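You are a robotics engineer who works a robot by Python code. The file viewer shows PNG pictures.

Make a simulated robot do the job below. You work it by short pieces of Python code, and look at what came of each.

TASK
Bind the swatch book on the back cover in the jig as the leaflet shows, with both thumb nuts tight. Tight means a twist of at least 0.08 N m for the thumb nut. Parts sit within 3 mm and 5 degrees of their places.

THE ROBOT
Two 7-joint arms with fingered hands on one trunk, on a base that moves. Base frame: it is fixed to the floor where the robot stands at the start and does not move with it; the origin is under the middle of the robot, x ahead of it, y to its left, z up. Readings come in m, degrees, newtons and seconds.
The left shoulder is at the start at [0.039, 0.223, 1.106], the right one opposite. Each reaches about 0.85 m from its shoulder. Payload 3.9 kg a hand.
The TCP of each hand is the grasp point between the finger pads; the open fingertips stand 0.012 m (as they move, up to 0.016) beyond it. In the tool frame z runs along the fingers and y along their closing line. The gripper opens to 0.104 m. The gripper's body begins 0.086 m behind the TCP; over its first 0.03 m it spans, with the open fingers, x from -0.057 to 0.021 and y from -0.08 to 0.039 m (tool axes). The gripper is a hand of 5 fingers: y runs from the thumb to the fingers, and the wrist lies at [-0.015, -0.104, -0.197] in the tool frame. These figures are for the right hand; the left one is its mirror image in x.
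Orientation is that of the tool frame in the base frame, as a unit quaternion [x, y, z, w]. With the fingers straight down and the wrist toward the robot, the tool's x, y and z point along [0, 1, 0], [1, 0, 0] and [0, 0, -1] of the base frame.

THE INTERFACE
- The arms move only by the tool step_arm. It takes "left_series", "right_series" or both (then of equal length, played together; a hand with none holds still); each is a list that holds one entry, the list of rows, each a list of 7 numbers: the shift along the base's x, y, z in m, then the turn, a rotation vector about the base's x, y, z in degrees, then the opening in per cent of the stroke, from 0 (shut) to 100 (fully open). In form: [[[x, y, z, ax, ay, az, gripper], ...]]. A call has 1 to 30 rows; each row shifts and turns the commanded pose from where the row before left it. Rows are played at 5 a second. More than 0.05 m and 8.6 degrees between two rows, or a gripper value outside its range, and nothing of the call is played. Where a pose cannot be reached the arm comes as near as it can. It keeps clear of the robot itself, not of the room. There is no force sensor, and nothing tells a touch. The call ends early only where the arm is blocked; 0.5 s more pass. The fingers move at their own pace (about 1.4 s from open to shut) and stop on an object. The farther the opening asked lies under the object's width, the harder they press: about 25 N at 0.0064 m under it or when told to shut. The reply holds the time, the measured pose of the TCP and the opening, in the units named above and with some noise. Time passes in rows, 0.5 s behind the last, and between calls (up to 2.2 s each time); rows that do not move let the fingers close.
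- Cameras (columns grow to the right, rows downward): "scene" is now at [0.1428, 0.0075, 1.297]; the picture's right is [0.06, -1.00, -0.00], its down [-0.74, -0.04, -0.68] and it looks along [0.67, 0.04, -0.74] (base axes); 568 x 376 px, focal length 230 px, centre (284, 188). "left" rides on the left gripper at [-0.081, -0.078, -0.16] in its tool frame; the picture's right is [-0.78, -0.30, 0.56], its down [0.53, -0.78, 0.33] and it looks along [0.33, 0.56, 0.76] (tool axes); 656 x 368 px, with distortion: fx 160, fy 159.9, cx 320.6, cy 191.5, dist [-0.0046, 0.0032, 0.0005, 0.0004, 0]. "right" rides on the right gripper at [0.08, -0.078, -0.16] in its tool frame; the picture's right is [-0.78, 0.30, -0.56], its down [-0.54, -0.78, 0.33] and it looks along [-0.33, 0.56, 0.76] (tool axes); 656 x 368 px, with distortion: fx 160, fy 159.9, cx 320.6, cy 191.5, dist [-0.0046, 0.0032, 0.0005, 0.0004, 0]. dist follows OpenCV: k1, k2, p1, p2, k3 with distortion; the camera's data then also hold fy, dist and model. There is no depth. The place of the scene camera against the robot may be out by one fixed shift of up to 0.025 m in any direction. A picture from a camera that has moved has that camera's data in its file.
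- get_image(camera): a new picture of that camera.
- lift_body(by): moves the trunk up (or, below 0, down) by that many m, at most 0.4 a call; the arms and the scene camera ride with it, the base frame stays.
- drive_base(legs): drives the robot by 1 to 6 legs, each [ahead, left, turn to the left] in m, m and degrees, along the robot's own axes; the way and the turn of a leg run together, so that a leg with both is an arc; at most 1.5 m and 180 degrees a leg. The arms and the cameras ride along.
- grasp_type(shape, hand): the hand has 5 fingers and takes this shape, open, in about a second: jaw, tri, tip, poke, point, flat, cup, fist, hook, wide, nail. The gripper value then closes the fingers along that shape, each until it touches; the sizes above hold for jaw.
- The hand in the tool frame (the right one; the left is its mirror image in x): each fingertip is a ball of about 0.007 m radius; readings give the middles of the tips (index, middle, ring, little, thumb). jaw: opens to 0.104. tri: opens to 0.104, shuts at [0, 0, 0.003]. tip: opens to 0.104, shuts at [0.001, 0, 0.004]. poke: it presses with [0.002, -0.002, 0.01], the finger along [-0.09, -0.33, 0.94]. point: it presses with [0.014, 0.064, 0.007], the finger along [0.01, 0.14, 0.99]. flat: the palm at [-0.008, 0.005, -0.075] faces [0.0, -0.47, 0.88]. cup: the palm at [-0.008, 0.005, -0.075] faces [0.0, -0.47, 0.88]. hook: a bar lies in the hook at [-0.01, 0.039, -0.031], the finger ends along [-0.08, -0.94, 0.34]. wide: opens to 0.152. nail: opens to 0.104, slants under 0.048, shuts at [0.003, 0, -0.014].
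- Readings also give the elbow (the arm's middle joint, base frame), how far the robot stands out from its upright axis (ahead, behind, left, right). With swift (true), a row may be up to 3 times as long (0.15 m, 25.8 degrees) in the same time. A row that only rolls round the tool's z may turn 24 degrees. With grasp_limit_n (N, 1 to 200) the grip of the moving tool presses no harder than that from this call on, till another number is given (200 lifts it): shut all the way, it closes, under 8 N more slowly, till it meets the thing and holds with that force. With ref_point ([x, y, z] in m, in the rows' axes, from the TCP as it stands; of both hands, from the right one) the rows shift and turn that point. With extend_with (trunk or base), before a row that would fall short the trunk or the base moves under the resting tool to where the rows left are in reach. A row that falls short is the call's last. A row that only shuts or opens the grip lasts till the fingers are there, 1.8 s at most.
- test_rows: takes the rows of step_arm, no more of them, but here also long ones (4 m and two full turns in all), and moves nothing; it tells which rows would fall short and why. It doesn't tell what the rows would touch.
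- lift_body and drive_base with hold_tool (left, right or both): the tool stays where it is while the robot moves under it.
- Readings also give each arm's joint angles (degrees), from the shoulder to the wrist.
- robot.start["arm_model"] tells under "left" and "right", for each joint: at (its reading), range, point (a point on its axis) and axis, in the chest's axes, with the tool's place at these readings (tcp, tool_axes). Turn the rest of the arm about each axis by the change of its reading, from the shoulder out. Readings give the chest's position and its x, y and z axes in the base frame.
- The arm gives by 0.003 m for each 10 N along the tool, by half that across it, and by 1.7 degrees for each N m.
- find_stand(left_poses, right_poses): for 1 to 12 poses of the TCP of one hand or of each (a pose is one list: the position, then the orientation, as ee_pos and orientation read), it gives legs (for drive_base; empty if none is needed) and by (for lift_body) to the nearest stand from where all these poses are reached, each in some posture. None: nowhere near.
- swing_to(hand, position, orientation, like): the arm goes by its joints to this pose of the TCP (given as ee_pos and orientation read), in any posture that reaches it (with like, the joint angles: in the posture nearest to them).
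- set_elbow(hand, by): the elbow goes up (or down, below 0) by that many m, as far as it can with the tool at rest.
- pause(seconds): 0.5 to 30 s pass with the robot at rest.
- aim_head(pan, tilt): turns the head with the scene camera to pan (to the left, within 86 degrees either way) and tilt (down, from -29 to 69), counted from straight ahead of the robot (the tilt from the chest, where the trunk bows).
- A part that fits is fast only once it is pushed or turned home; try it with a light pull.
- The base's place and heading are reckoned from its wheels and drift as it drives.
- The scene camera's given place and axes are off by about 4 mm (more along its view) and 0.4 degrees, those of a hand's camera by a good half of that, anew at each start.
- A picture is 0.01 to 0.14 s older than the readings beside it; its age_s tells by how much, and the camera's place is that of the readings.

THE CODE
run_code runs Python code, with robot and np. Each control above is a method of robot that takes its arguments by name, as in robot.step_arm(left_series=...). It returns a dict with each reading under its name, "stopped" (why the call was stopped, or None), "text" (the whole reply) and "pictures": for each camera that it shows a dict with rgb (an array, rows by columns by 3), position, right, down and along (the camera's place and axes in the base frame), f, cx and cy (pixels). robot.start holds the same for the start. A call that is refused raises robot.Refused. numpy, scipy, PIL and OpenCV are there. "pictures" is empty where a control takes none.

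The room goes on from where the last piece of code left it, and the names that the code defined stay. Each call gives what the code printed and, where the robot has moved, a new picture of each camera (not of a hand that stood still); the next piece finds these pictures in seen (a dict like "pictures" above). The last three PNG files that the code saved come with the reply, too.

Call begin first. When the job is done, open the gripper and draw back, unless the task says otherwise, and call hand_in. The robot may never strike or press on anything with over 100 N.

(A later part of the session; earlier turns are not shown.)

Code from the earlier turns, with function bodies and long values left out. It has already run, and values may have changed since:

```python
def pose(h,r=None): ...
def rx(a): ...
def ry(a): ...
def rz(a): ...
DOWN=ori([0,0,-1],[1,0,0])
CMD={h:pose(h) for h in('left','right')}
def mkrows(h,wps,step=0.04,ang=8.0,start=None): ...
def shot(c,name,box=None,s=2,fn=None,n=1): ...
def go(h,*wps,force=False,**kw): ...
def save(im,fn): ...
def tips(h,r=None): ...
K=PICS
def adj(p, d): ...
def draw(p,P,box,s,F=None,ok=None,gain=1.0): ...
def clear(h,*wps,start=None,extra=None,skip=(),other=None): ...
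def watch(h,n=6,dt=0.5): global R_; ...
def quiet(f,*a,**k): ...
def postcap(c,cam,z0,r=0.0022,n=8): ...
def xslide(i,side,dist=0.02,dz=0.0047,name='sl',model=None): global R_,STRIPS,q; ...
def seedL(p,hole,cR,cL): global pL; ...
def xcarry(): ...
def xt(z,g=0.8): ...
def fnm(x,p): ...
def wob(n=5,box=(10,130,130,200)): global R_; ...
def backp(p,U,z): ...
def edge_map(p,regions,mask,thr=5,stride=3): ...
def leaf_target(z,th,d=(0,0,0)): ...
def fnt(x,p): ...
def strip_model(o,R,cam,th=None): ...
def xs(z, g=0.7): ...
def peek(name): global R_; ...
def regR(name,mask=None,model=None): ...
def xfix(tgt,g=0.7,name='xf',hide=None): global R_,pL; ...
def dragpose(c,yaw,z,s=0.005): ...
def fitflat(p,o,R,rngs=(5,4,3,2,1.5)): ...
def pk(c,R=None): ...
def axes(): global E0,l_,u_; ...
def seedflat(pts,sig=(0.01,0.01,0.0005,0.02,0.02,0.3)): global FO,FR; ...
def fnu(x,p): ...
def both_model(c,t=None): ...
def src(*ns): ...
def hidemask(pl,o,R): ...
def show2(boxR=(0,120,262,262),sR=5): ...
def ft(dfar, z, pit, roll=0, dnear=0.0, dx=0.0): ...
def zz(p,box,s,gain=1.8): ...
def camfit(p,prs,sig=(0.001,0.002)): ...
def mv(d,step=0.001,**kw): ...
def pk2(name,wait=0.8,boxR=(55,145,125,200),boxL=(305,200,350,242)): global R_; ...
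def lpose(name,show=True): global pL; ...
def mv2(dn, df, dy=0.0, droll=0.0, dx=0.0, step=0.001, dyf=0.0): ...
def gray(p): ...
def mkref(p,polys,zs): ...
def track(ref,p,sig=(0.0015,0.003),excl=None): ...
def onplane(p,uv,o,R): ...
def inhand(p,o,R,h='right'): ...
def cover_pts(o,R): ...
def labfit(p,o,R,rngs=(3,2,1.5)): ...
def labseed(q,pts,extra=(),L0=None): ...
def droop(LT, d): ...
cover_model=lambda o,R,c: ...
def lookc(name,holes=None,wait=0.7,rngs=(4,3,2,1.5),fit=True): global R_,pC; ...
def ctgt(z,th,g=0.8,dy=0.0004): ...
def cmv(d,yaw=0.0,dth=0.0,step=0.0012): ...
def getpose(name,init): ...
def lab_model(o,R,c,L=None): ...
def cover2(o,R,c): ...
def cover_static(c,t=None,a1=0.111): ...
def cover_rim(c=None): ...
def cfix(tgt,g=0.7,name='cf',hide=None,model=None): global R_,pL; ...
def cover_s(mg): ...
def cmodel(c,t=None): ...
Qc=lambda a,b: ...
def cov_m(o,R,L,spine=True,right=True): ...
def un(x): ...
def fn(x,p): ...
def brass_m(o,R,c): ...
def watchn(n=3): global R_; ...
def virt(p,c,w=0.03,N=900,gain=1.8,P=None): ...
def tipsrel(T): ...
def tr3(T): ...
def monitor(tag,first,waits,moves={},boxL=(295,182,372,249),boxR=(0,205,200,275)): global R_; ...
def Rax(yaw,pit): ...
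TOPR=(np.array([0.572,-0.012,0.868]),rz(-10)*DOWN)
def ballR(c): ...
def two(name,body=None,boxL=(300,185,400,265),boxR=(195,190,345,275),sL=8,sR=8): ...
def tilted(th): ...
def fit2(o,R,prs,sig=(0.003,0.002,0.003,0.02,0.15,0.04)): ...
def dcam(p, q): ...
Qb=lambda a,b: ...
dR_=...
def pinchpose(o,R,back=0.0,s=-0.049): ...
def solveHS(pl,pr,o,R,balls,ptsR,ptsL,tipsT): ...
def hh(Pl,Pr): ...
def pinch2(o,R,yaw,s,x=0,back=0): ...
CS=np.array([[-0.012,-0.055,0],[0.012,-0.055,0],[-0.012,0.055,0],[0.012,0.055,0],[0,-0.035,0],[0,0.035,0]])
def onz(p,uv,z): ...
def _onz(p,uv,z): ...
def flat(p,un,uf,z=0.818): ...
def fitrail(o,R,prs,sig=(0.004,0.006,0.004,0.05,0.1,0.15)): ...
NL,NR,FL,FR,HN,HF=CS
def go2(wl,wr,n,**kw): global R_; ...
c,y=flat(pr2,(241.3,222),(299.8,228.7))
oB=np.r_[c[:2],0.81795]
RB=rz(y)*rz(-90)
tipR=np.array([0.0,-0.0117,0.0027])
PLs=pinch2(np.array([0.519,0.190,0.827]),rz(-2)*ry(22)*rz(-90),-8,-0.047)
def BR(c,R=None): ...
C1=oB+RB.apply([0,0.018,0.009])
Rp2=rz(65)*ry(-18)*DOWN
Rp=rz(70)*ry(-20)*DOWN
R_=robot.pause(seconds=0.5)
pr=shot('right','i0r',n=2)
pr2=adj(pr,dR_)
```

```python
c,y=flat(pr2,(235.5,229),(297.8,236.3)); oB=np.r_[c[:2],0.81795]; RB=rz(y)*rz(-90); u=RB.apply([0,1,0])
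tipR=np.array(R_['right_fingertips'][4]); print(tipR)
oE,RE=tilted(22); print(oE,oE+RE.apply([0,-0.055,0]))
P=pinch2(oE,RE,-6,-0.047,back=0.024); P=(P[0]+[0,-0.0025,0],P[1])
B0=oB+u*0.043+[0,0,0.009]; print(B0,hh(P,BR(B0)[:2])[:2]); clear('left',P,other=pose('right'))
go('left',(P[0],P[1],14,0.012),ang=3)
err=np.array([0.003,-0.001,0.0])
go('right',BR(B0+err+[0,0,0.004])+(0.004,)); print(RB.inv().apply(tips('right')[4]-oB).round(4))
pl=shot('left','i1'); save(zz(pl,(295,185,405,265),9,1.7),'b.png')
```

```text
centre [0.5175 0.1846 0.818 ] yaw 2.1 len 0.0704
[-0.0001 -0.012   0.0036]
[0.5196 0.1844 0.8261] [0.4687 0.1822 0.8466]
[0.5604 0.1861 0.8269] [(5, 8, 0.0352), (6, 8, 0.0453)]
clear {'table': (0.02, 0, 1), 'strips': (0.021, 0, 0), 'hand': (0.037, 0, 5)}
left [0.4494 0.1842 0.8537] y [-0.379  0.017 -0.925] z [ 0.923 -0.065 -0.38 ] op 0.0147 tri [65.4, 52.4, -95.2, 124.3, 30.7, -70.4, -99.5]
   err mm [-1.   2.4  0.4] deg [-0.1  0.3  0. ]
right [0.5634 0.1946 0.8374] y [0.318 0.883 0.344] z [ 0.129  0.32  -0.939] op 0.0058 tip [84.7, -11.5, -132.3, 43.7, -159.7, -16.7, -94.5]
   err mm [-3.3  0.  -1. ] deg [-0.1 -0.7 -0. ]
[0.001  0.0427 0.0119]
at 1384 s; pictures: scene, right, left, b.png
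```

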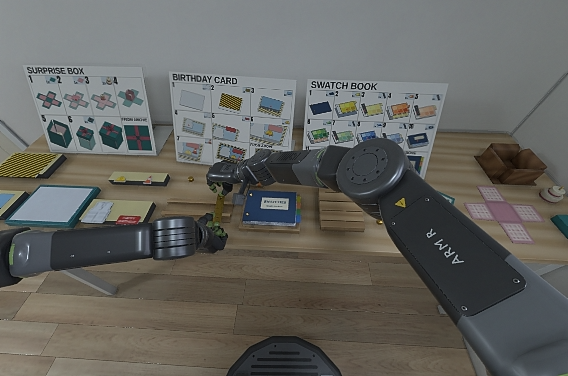

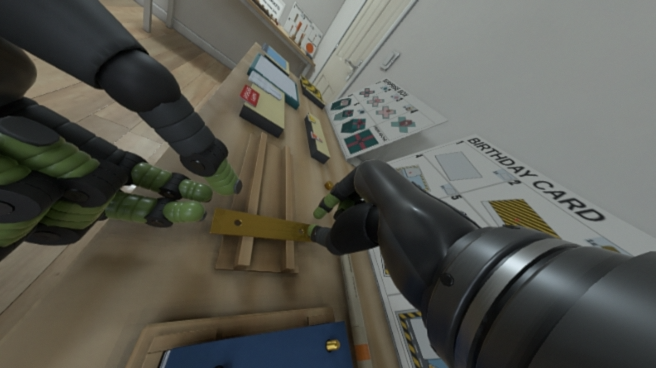

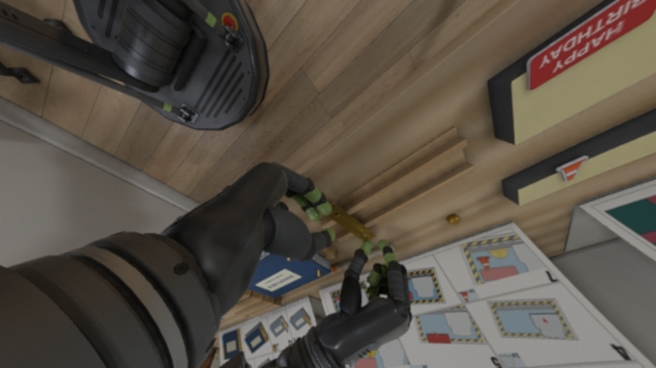

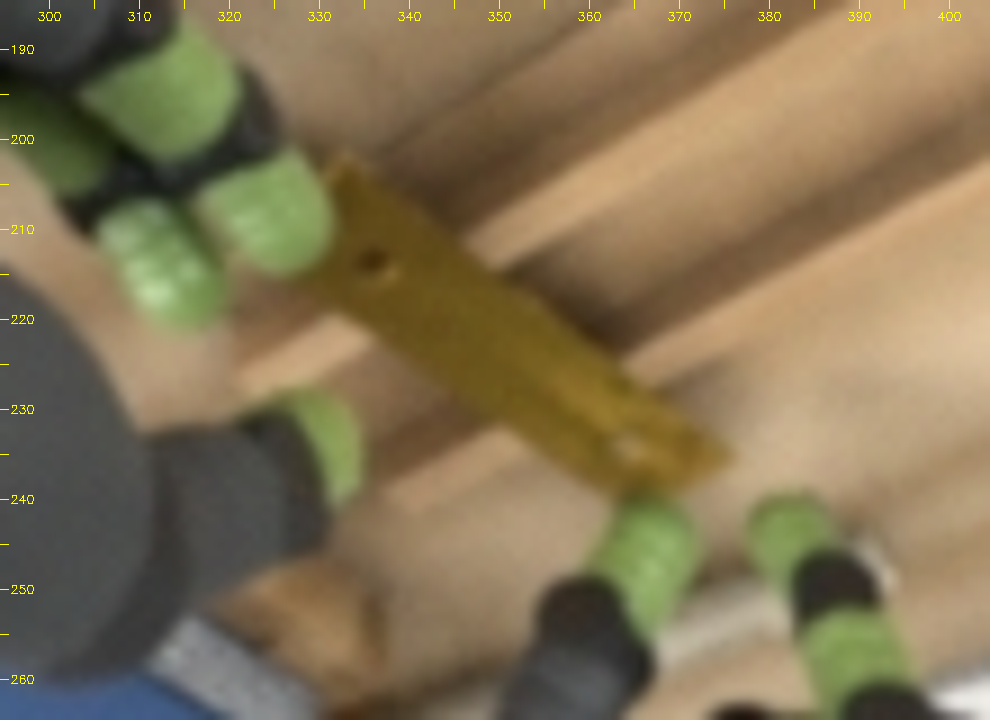

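```python
go('right',BR(B0+err+[0.0003,0,0.001])+(0.0015,),BR(B0+err+[0.002,0,-0.004])+(0.0015,),BR(B0+err+[0.003,0,-0.008])+(0.0015,))
print(tips('right')[4]-B0, R_['right_fingertips'][4])
pr=shot('right','i2ra'); watch('right',2,0.5)
pl=shot('left','i2'); pr=shot('right','i2r'); pr2=adj(pr,dR_)
save(zz(K['i2ra'],(195,155,335,260),7,1.7),'a.png'); save(zz(pl,(295,185,405,265),9,1.7),'b.png'); save(zz(pr,(195,155,335,260),7,1.7),'c.png')
```

```text
right [0.5658 0.1957 0.8257] y [0.318 0.883 0.344] z [ 0.129  0.32  -0.939] op 0.0056 tip [82.3, -12.8, -132.9, 39.5, -159.9, -18.5, -94.8]
   err mm [-4.   1.1 -0.7] deg [-0.1 -0.7 -0. ]
[ 0.0019  0.0013 -0.0079] [0.0005, -0.0107, 0.0032]
[  0.7   9.8   3.5  -9.2  -4.4 -47.2  -0.1 -11.9   2.4] 0.0066
[  0.7   9.8   3.5  -9.2  -4.4 -47.2  -0.1 -11.9   2.4] 0.0067
at 1388 s; pictures: scene, right, a.png, b.png, c.png
```

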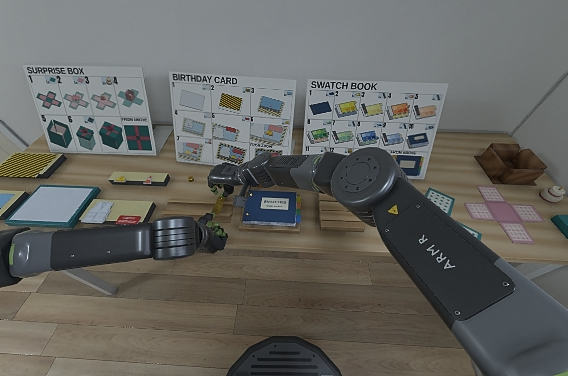

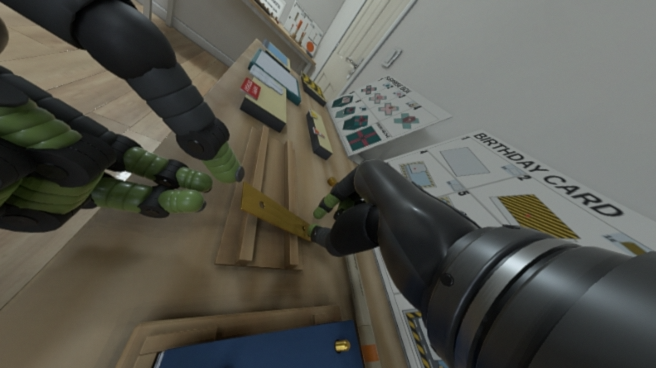

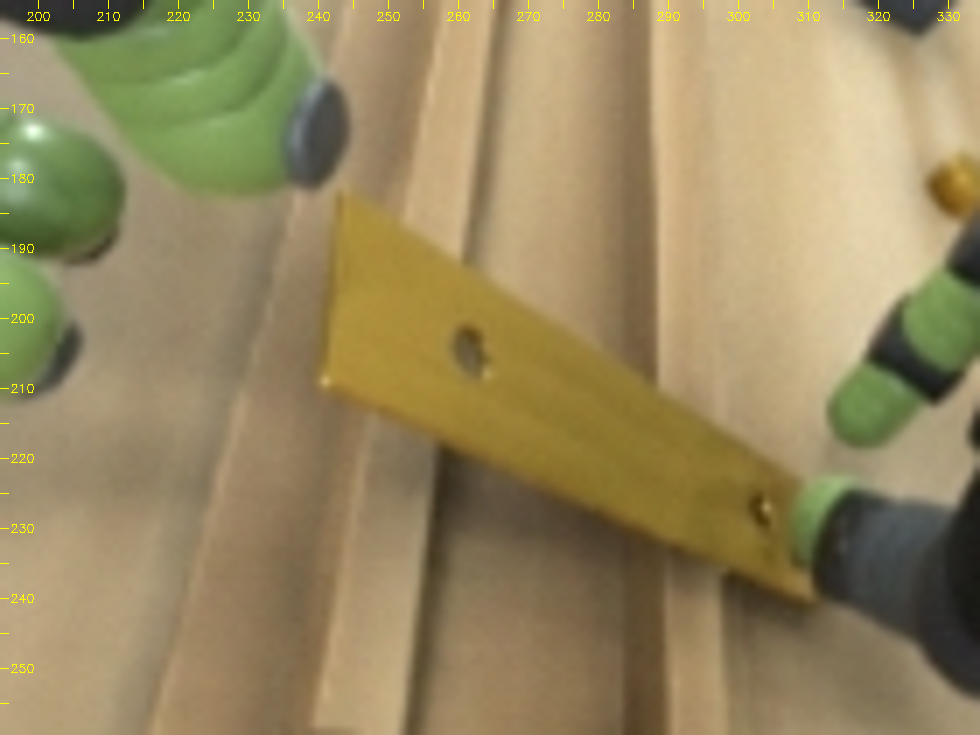

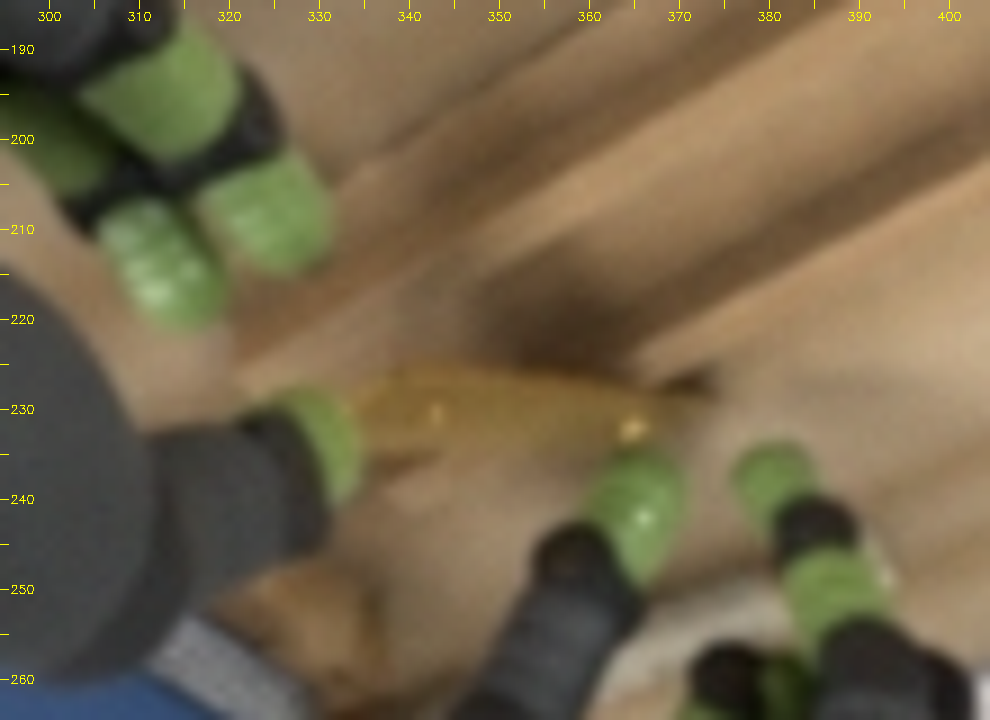

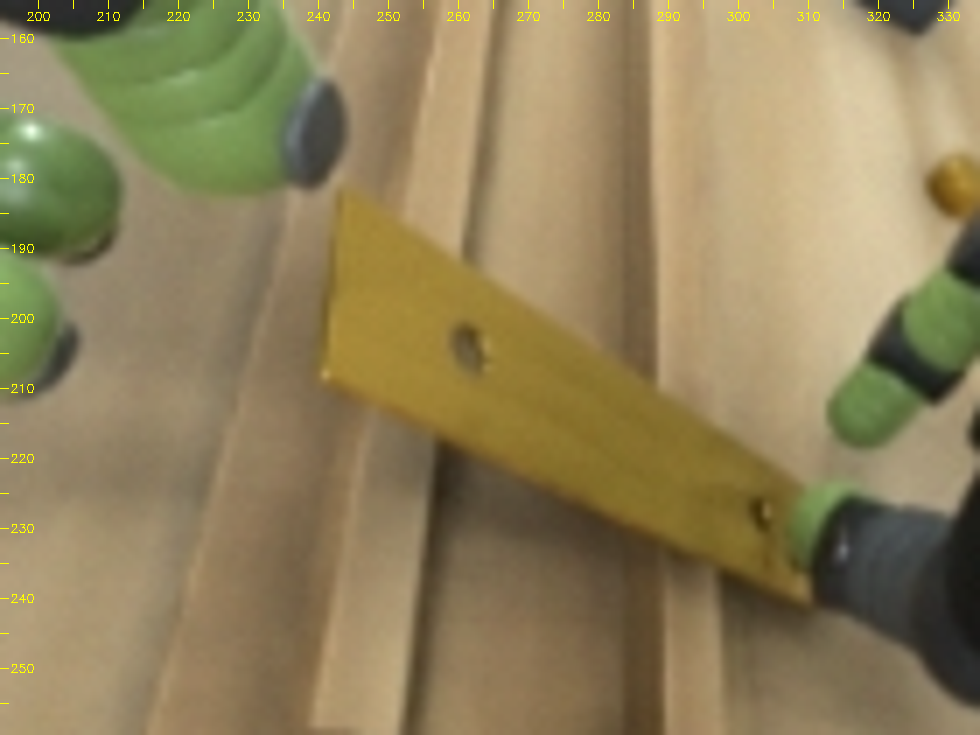

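```python
o9,R9=fitrail(oE,RE,[(pr2,NL,(243.3,181)),(pr2,NR,(241.2,208.3)),(pr2,HN,(261.8,204.2)),(pr2,HF,(303.5,227.8)),(pl,NL,(338,225.3)),(pl,HN,(343,230.5)),(pl,HF,(364.8,232))])
eL=pose('left')[0]-CMD['left'][0]; print(eL)
Pa=pinch2(o9,R9,-4,-0.046,back=0.014); Pb=pinch2(o9,R9,-4,-0.046); print(hh(Pb,pose('right'))[:2]); clear('left',Pa,Pb)
go('left',(Pa[0]-eL,Pa[1],14,0.006),(Pb[0]-eL,Pb[1],14,0.005),ang=3)
pl=shot('left','i3'); pr=shot('right','i3r'); pr2=adj(pr,dR_)
save(draw(pl,o9+R9.apply(CS),(295,195,385,255),11,gain=1.7),'b.png'); save(draw(pr2,np.vstack([o9+R9.apply(CS),tips('left')[[0,1,4]]]),(215,165,325,250),9,gain=1.7),'c.png')
print((R9.inv().apply(tips('left')[[0,1,4]]-o9)*1000).round(1).tolist())
```

```text
res [ 0.3 -0.  -0.1  0.3 -0.1  0.5 -0.1 -1.5  3.2 -0.1 -3.4 -0.1 -0.9  0.2 -0.1 -0.2  0.4]
centre [0.5219 0.186  0.8269] pitch 24.6 yaw 5.4 roll -3.0 near end [0.4721 0.1813 0.8498]
left tips [[-12.5, -71.8, -20.9], [5.2, -74.9, -21.5], [-4.4, -74.9, 8.8]] right [-16.4  44.5  18.5]
[-0.0012  0.0022  0.0003]
[(5, 8, 0.0104), (6, 8, 0.0132)]
clear {'table': (0.015, 1, 1), 'jig': (0.026, 1, 2), 'strips': (0.0, 1, 1), 'stack': (0.026, 1, 3)}
left [0.4781 0.1824 0.847 ] y [-0.424  0.016 -0.906] z [ 0.906  0.017 -0.424] op 0.0147 tri [67.0, 46.9, -93.8, 116.9, 36.4, -73.5, -99.9]
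   err mm [0.1 2.7 0.5] deg [-0.   0.3  0.1]
[[-8.9, -44.4, -15.0], [9.0, -46.1, -15.4], [-0.6, -45.4, 14.9]]
at 1389 s; pictures: scene, left, b.png, c.png
```

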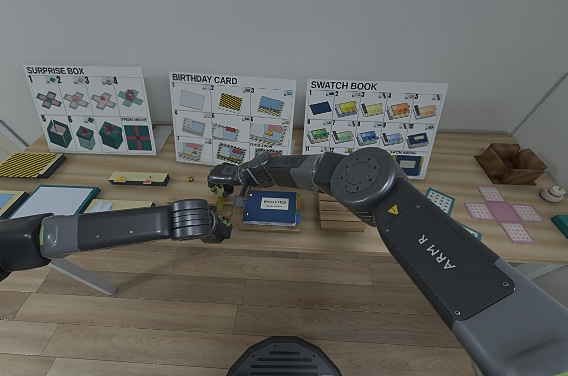

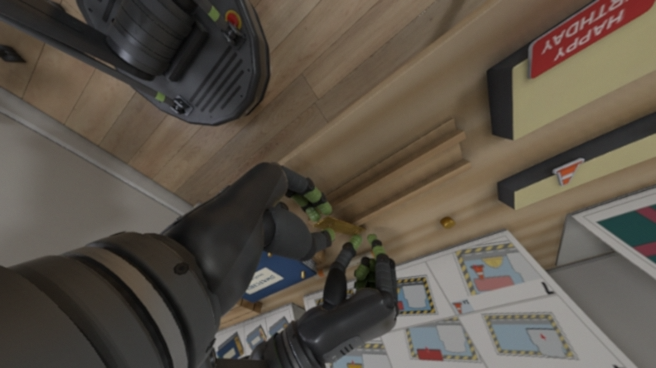

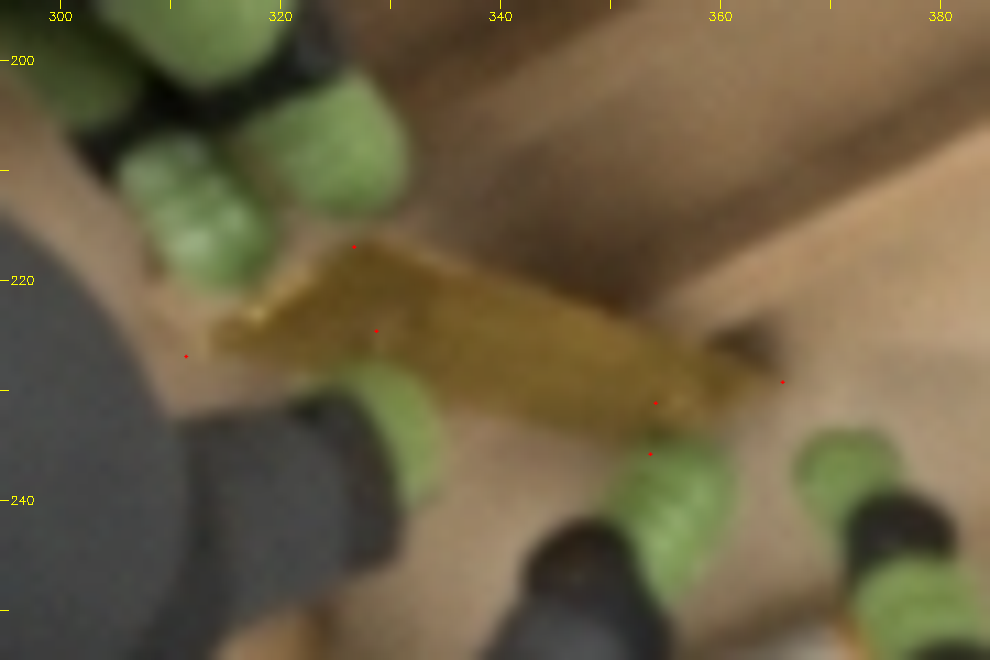

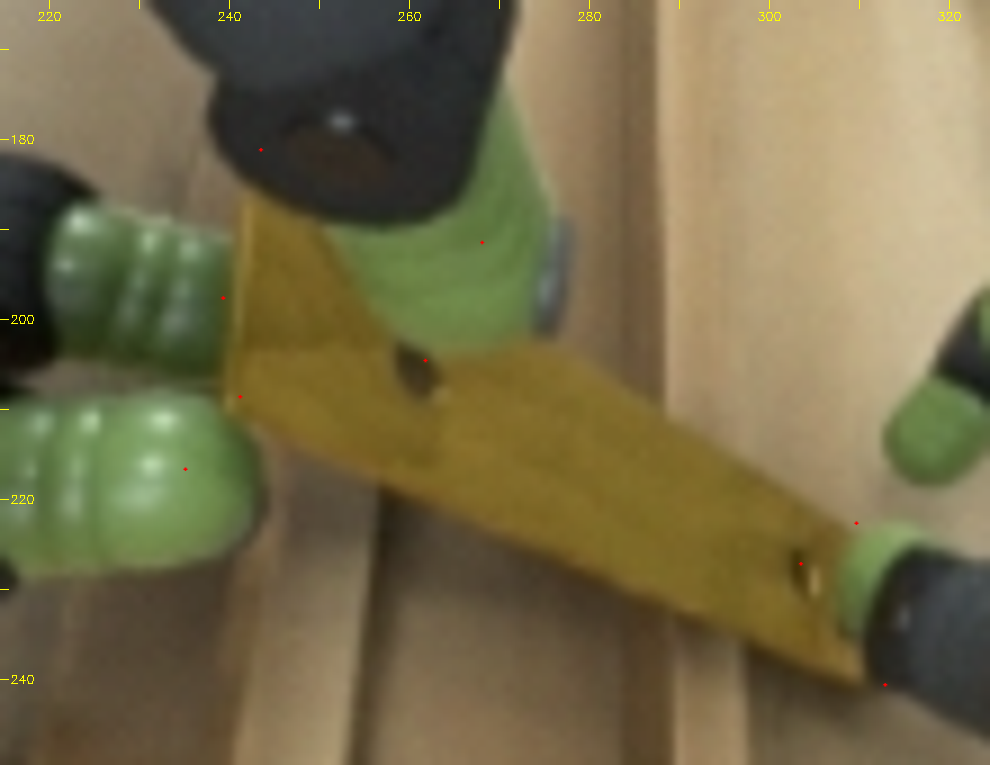

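```python
T14=np.array(R_['left_fingertips'])[[0,1,4]]
(a_,B_),(o10,R10)=solveHS(pl,pr2,o9,R9,[(238.3,198.3),(233.7,218),(266.5,193)],[(NR,(240,209.8)),(HN,(261,205.5)),(HF,(303.8,228.5))],[(NL,(327.5,216)),(NR,(313.3,225.5)),(FL,(364.5,229.5))],T14)
```

```text
res [-1.5  0.5 -1.3  0.1 -0.9 -0.5  0.9 -0.9  1.1  0.2 -0.2  0.5 -0.2 -1.1 -3.1 -0.8  1.  -0.3] [ -0.4   0.8   1.3  -0.8   1.7  -0.1   0.7  -0.7  -1.3   6.1  -7.5 -26.8]
tips in strip frame [[-7.3, -46.9, -15.0], [10.7, -48.2, -15.1], [0.6, -47.6, 15.0]]
at 1389 s; pictures: none, as the robot has not moved
```

```python
go('left',(CMD['left'][0]+R10.apply([-0.0015,0.0005,0]),None,14))
go('left',(None,None,0),grasp_limit_n=15); watch('left',2,0.5)
pl=shot('left','i4'); pr=shot('right','i4r'); pr2=adj(pr,dR_)
save(zz(pl,(295,195,385,255),11,1.7),'b.png'); save(zz(pr,(215,165,325,250),9,1.7),'c.png')
```

```text
left [0.478  0.1829 0.8454] y [-0.424  0.016 -0.906] z [ 0.906  0.017 -0.424] op 0.0147 tri [67.0, 47.2, -93.8, 116.7, 36.5, -73.1, -100.1]
   err mm [-0.4  1.6 -0.9] deg [-0.   0.3  0.1]
left [0.4783 0.1831 0.8455] y [-0.425  0.017 -0.905] z [ 0.905  0.01  -0.425] op 0.0 tri [67.0, 47.2, -93.8, 116.7, 36.5, -73.1, -100.1]
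   err mm [-0.1  1.8 -0.8] deg [-0.2  0.4 -0.2]
[-8.6  5.7  4.   9.4  6.1  3.4 -0.3 -5.3  3. ] 0.0
[-8.6  5.7  4.   9.8  6.4  3.4 -0.3 -5.3  3. ] 0.0
at 1392 s; pictures: scene, left, b.png, c.png
```

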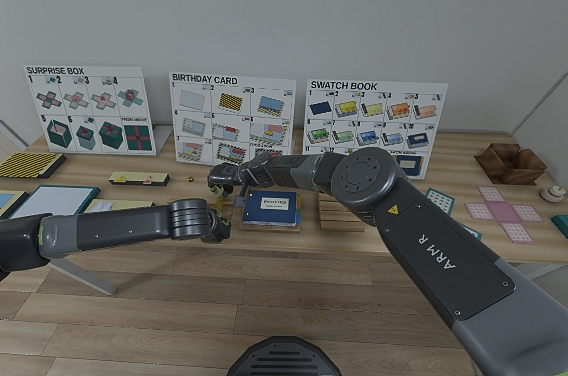

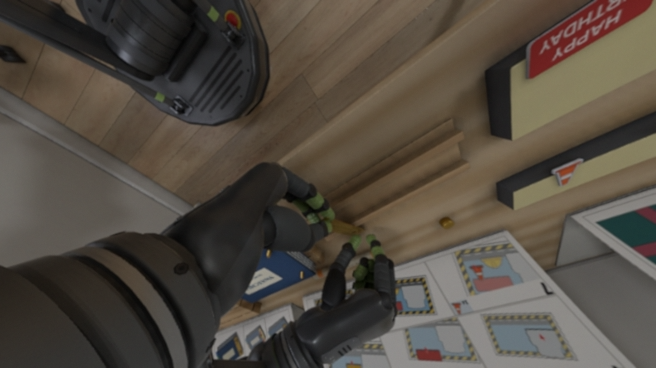

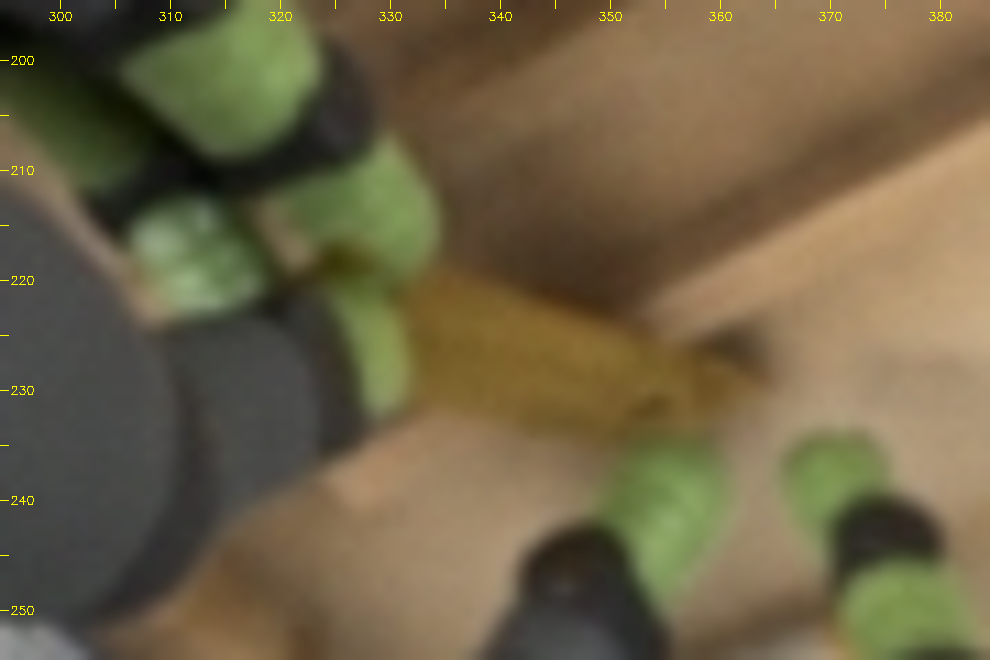

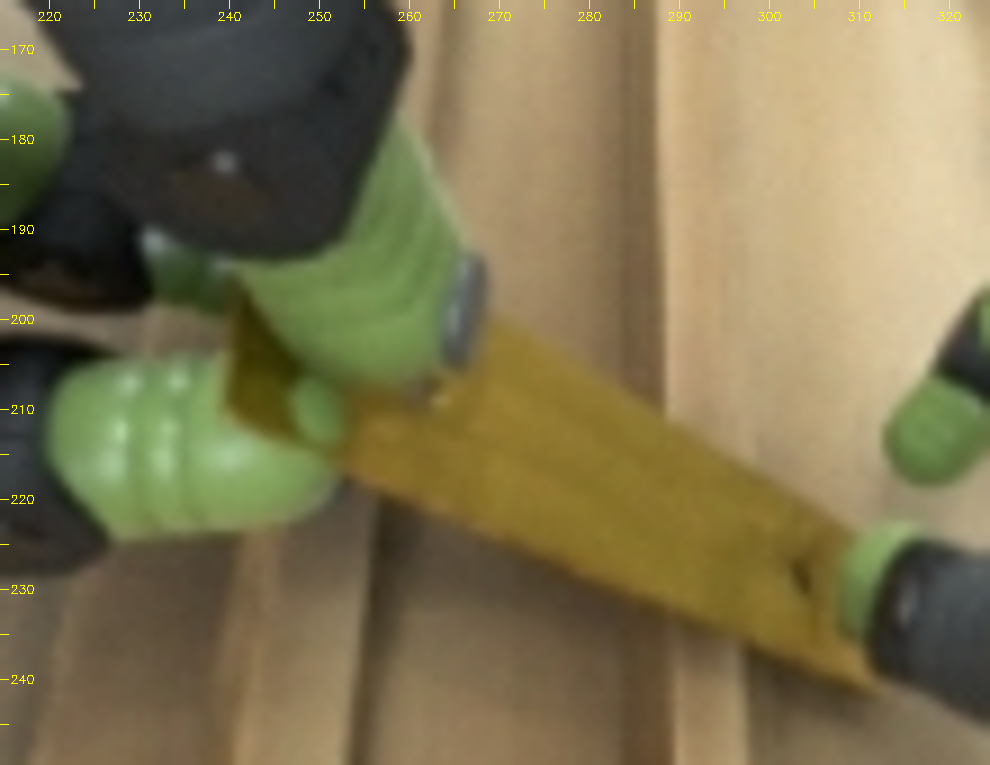

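```python
go('right',(CMD['right'][0]+[0.003,0,0.025],None,7,0.005))
pr=shot('right','i5r'); 
go('left',(CMD['left'][0]+[0,0,0.010],None,0,0.002)); watch('left',2,0.5)
pl=shot('left','i6'); pr=shot('right','i6r'); pr2=adj(pr,dR_)
save(zz(pl,(295,195,385,255),11,1.7),'b.png'); save(zz(pr,(205,175,325,270),8,1.7),'c.png'); save(zz(K['i5r'],(205,175,325,270),8,1.7),'a.png')
```

```text
right [0.5708 0.1945 0.8523] y [0.318 0.883 0.344] z [ 0.129  0.32  -0.939] op 0.0056 tip [85.8, -11.5, -131.6, 43.1, -163.7, -17.7, -90.1]
   err mm [-2.  -0.1  0.9] deg [-0.1 -0.7 -0. ]
left [0.4783 0.1837 0.8563] y [-0.424  0.016 -0.906] z [ 0.906  0.017 -0.424] op 0.0 tri [68.0, 47.5, -93.2, 117.7, 37.8, -74.2, -100.5]
   err mm [-0.1  2.4 -0. ] deg [-0.   0.3  0.1]
[-8.6  5.7  4.   9.8  6.4  3.4 -0.3 -5.3  3. ] 0.0
[-8.6  4.5  4.4 10.2  7.6  3.2 -0.3 -5.3  3. ] 0.0
at 1396 s; pictures: scene, right, left, b.png, c.png, a.png
```

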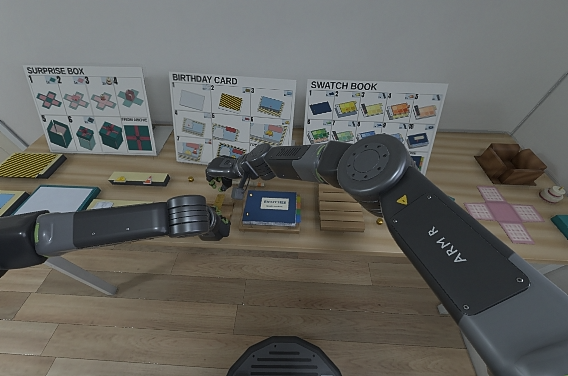

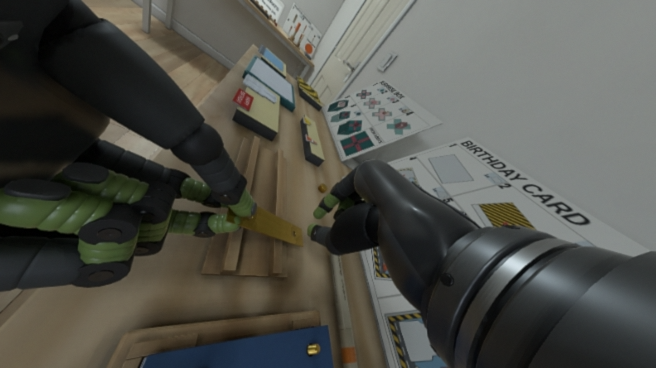

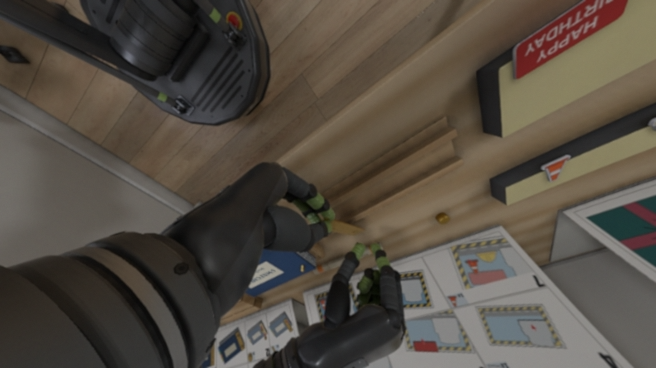

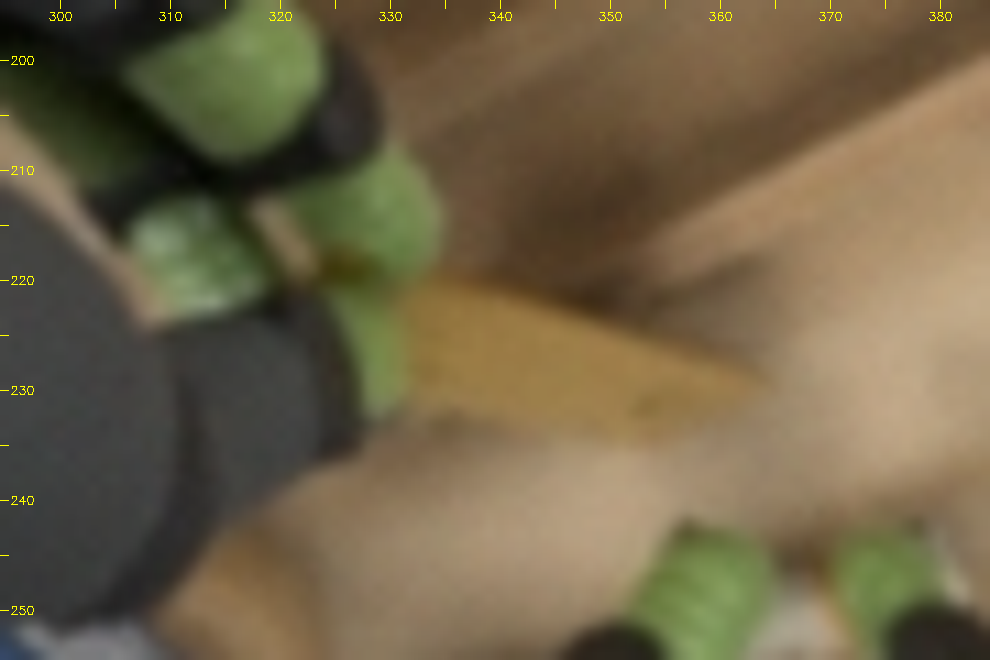

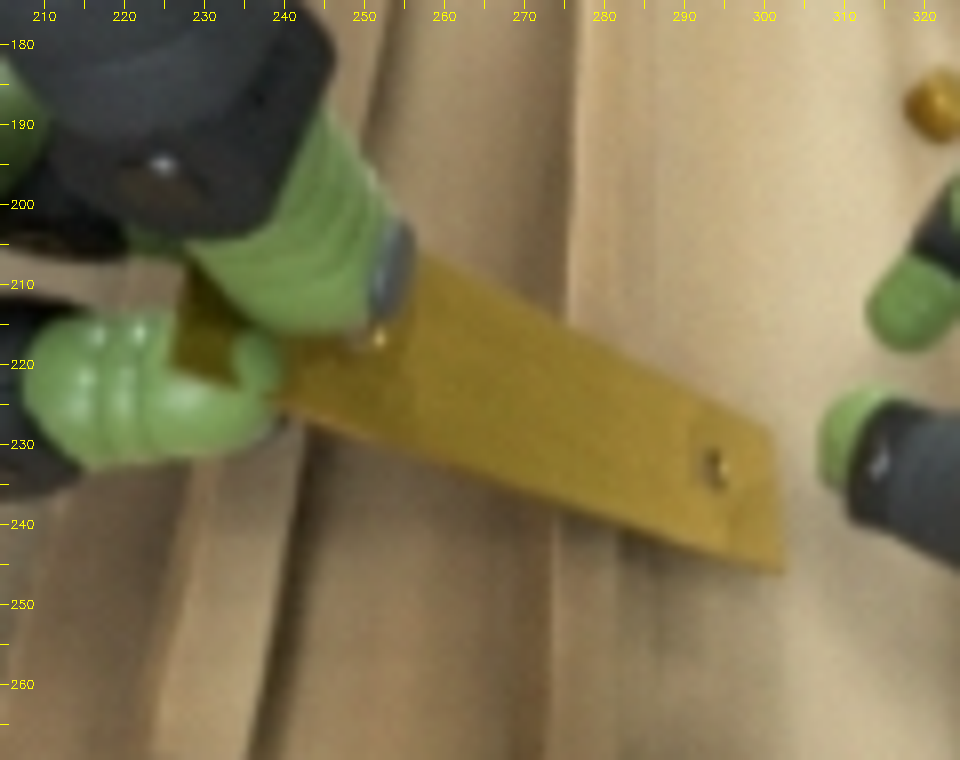

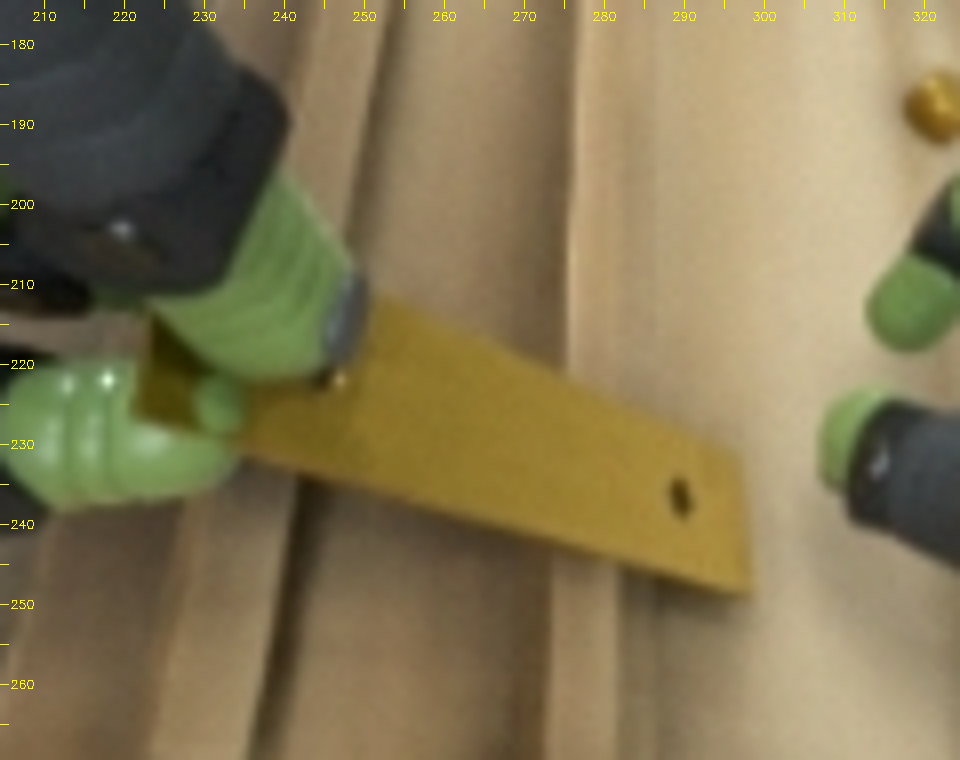

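```python
watch('left',8,0.5)
pl=shot('left','i7',n=2); pr=shot('right','i7r',n=2); pr2=adj(pr,dR_)
save(zz(pl,(295,195,385,255),11,1.7),'b.png'); save(zz(pr,(205,175,325,270),8,1.7),'c.png')
```

```text
[-8.6  4.5  4.4 10.2  7.6  3.2 -0.3 -5.3  3. ] 0.0
[-8.6  4.5  4.4 10.2  7.6  3.2 -0.3 -5.3  3. ] 0.0
[-8.6  4.5  4.4 10.2  7.6  3.2 -0.3 -5.3  3. ] 0.0
[-8.6  4.5  4.4 10.2  7.6  3.2 -0.3 -5.3  3. ] 0.0
[-8.6  4.5  4.4 10.2  7.6  3.2 -0.3 -5.3  3. ] 0.0
[-8.   4.9  3.4 10.   6.9  2.7  0.2 -5.9  2.3] 0.0
[-8.   4.9  3.4 10.   6.9  2.7  0.2 -5.9  2.3] 0.0
[-9.5  5.1  3.7 10.   6.9  2.7  0.2 -5.9  2.3] 0.0
at 1400 s; pictures: scene, b.png, c.png
```

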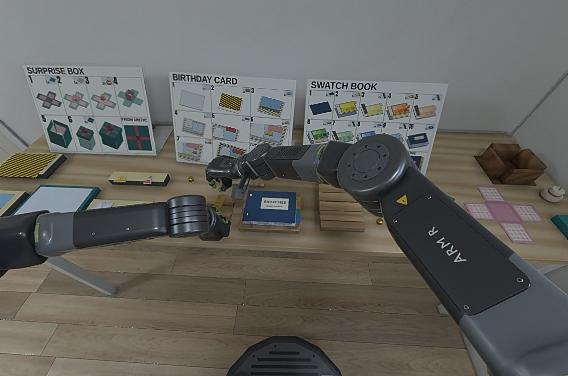

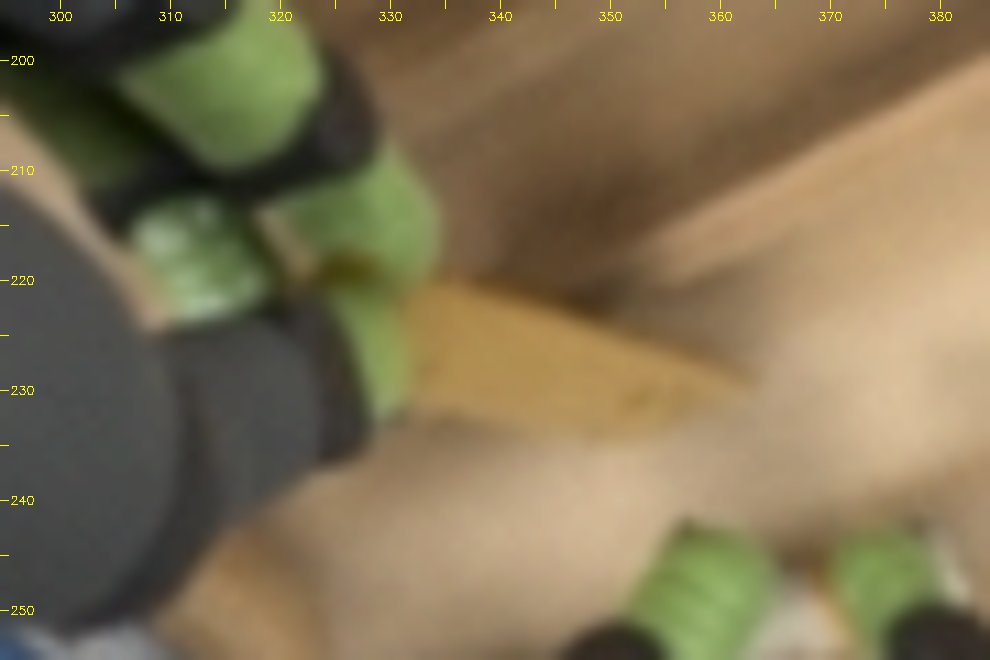

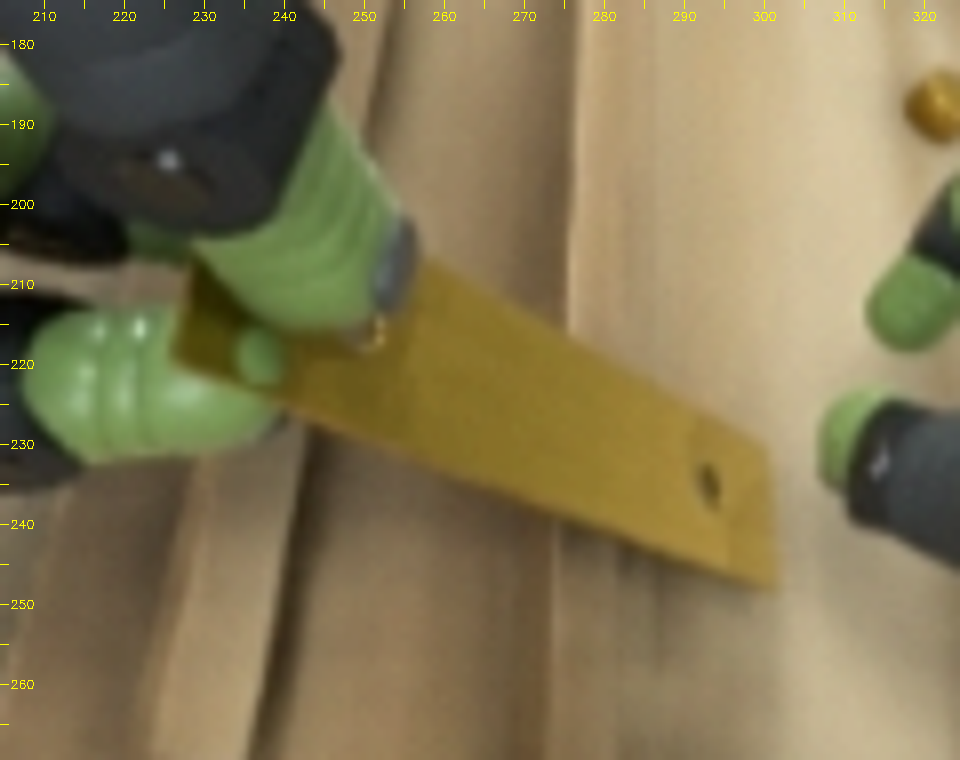

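```python
print(TOPR[0],TOPR[1].as_rotvec(degrees=True))
W1=(np.array([0.565,0.16,0.90]),rz(62)*ry(-17)*DOWN); W2=(np.array([0.56,0.06,0.93]),rz(35)*ry(-12)*DOWN); W3=(TOPR[0]+[0,0,0.03],TOPR[1])
clear('right',W1,W2,W3,TOPR,other=pose('left'))
rows,_,_=mkrows('right',[W1,W2,W3,TOPR]); print(len(rows),robot.test_rows(right_series=[rows])['text'].split('\n')[0])
```

```text
[ 0.572 -0.012  0.868] [137.888  115.7018   0.    ]
clear {'table': (0.039, 0, 0), 'jig': (0.031, 3, 0), 'strips': (0.022, 0, 0), 'stack': (0.013, 3, 0), 'hand': (0.018, 1, 8)}
13 every row is in reach
at 1400 s; pictures: scene
```

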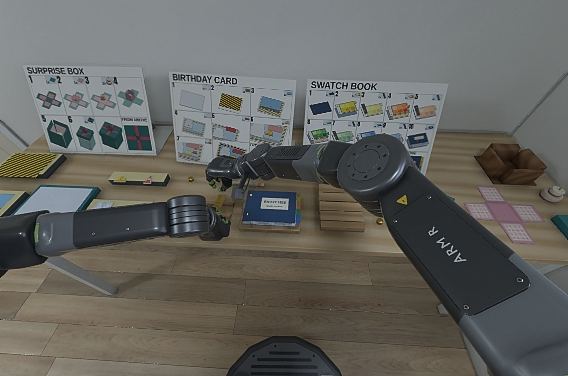

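```python
go('right',W1,W2,W3,TOPR,step=0.03,ang=6); watch('left',1,0.8)
pl=shot('left','i8',n=2); pr=shot('right','TR0',n=4)
save(zz(pl,(295,195,385,255),11,1.7),'b.png'); save(zz(pr,(0,0,656,368),2,1.3),'c.png')
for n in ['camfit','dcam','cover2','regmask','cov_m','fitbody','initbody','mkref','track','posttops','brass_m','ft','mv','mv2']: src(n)
```

```text
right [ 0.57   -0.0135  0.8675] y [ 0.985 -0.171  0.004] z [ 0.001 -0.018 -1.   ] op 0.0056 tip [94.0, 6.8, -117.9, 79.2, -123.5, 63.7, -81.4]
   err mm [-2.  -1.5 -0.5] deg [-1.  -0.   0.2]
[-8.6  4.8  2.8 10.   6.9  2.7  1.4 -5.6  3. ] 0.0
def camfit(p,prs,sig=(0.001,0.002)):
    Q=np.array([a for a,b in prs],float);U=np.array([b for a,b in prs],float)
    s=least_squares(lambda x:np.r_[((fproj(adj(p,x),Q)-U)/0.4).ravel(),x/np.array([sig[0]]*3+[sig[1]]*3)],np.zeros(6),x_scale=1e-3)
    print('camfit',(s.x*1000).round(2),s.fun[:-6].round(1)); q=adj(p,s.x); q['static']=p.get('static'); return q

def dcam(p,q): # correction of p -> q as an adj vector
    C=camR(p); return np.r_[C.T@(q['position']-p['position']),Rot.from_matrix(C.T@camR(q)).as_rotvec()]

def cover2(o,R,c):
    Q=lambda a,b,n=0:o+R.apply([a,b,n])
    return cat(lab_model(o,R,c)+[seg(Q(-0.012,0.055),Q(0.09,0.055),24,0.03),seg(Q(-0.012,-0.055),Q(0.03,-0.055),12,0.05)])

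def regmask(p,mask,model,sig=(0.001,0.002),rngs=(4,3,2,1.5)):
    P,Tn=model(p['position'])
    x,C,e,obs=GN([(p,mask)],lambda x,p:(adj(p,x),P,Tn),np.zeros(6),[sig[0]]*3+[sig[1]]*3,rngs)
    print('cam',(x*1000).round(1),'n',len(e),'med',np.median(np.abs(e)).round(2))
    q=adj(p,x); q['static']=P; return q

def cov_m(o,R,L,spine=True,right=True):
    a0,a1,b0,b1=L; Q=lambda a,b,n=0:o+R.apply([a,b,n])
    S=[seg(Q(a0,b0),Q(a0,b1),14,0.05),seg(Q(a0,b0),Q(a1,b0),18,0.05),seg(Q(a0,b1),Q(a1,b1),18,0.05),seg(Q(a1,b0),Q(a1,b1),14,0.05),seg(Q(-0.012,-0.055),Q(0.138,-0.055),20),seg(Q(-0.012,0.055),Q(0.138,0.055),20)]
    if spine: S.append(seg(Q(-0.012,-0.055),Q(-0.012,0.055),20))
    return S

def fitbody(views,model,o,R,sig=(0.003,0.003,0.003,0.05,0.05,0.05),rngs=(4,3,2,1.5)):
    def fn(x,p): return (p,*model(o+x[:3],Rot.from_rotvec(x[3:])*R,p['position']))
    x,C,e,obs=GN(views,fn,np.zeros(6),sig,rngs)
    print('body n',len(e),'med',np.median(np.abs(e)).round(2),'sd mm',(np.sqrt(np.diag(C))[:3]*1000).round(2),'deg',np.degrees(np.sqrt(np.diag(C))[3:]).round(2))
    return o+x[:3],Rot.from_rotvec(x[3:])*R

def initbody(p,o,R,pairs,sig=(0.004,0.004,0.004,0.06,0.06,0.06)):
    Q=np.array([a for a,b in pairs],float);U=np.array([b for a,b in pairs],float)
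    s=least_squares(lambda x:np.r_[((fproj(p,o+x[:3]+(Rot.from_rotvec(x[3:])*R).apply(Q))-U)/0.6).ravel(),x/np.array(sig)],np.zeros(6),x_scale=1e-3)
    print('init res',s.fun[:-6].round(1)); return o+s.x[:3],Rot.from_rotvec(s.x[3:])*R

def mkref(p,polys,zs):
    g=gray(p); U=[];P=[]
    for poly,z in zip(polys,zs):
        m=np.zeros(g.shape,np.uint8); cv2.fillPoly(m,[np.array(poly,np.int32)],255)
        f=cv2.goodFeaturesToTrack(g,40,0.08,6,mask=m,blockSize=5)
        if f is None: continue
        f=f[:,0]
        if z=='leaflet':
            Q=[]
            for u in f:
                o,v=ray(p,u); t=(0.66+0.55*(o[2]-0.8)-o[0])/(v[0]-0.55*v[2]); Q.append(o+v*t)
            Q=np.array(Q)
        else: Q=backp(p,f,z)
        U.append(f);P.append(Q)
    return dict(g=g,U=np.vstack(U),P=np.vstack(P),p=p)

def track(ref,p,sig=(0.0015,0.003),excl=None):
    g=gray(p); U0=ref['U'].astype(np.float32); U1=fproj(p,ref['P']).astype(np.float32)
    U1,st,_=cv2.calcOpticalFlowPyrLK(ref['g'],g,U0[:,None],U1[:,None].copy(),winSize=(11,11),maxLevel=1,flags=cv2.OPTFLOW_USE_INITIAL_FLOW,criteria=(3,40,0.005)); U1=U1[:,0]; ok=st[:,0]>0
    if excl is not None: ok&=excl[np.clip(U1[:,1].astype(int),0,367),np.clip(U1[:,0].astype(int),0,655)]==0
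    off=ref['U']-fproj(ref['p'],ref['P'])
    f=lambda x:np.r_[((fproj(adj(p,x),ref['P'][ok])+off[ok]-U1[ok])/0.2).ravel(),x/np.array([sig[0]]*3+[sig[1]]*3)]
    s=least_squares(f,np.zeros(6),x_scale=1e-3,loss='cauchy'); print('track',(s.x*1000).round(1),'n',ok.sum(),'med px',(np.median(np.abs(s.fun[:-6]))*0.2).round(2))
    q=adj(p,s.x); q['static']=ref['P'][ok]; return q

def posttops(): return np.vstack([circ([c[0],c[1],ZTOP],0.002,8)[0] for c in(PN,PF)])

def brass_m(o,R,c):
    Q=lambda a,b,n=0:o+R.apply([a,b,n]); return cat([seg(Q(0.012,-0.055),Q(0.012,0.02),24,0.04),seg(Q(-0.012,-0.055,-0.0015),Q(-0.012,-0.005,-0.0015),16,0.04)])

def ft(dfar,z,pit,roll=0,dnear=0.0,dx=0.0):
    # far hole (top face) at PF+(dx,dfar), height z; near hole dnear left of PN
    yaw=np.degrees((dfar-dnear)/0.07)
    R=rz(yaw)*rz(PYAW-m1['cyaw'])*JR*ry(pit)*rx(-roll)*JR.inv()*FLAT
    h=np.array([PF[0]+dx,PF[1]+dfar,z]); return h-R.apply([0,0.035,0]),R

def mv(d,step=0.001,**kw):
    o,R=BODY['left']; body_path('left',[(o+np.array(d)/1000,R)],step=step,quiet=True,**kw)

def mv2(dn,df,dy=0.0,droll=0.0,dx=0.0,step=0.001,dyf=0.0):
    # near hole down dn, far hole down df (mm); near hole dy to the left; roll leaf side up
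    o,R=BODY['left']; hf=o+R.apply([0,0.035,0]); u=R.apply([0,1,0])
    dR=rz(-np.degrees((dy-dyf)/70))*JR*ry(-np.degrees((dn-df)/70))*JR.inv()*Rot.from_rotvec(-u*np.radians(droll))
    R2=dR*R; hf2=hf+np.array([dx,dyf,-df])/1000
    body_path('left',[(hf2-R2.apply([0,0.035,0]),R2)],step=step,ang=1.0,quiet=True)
at 1405 s; pictures: scene, right, b.png, c.png
```

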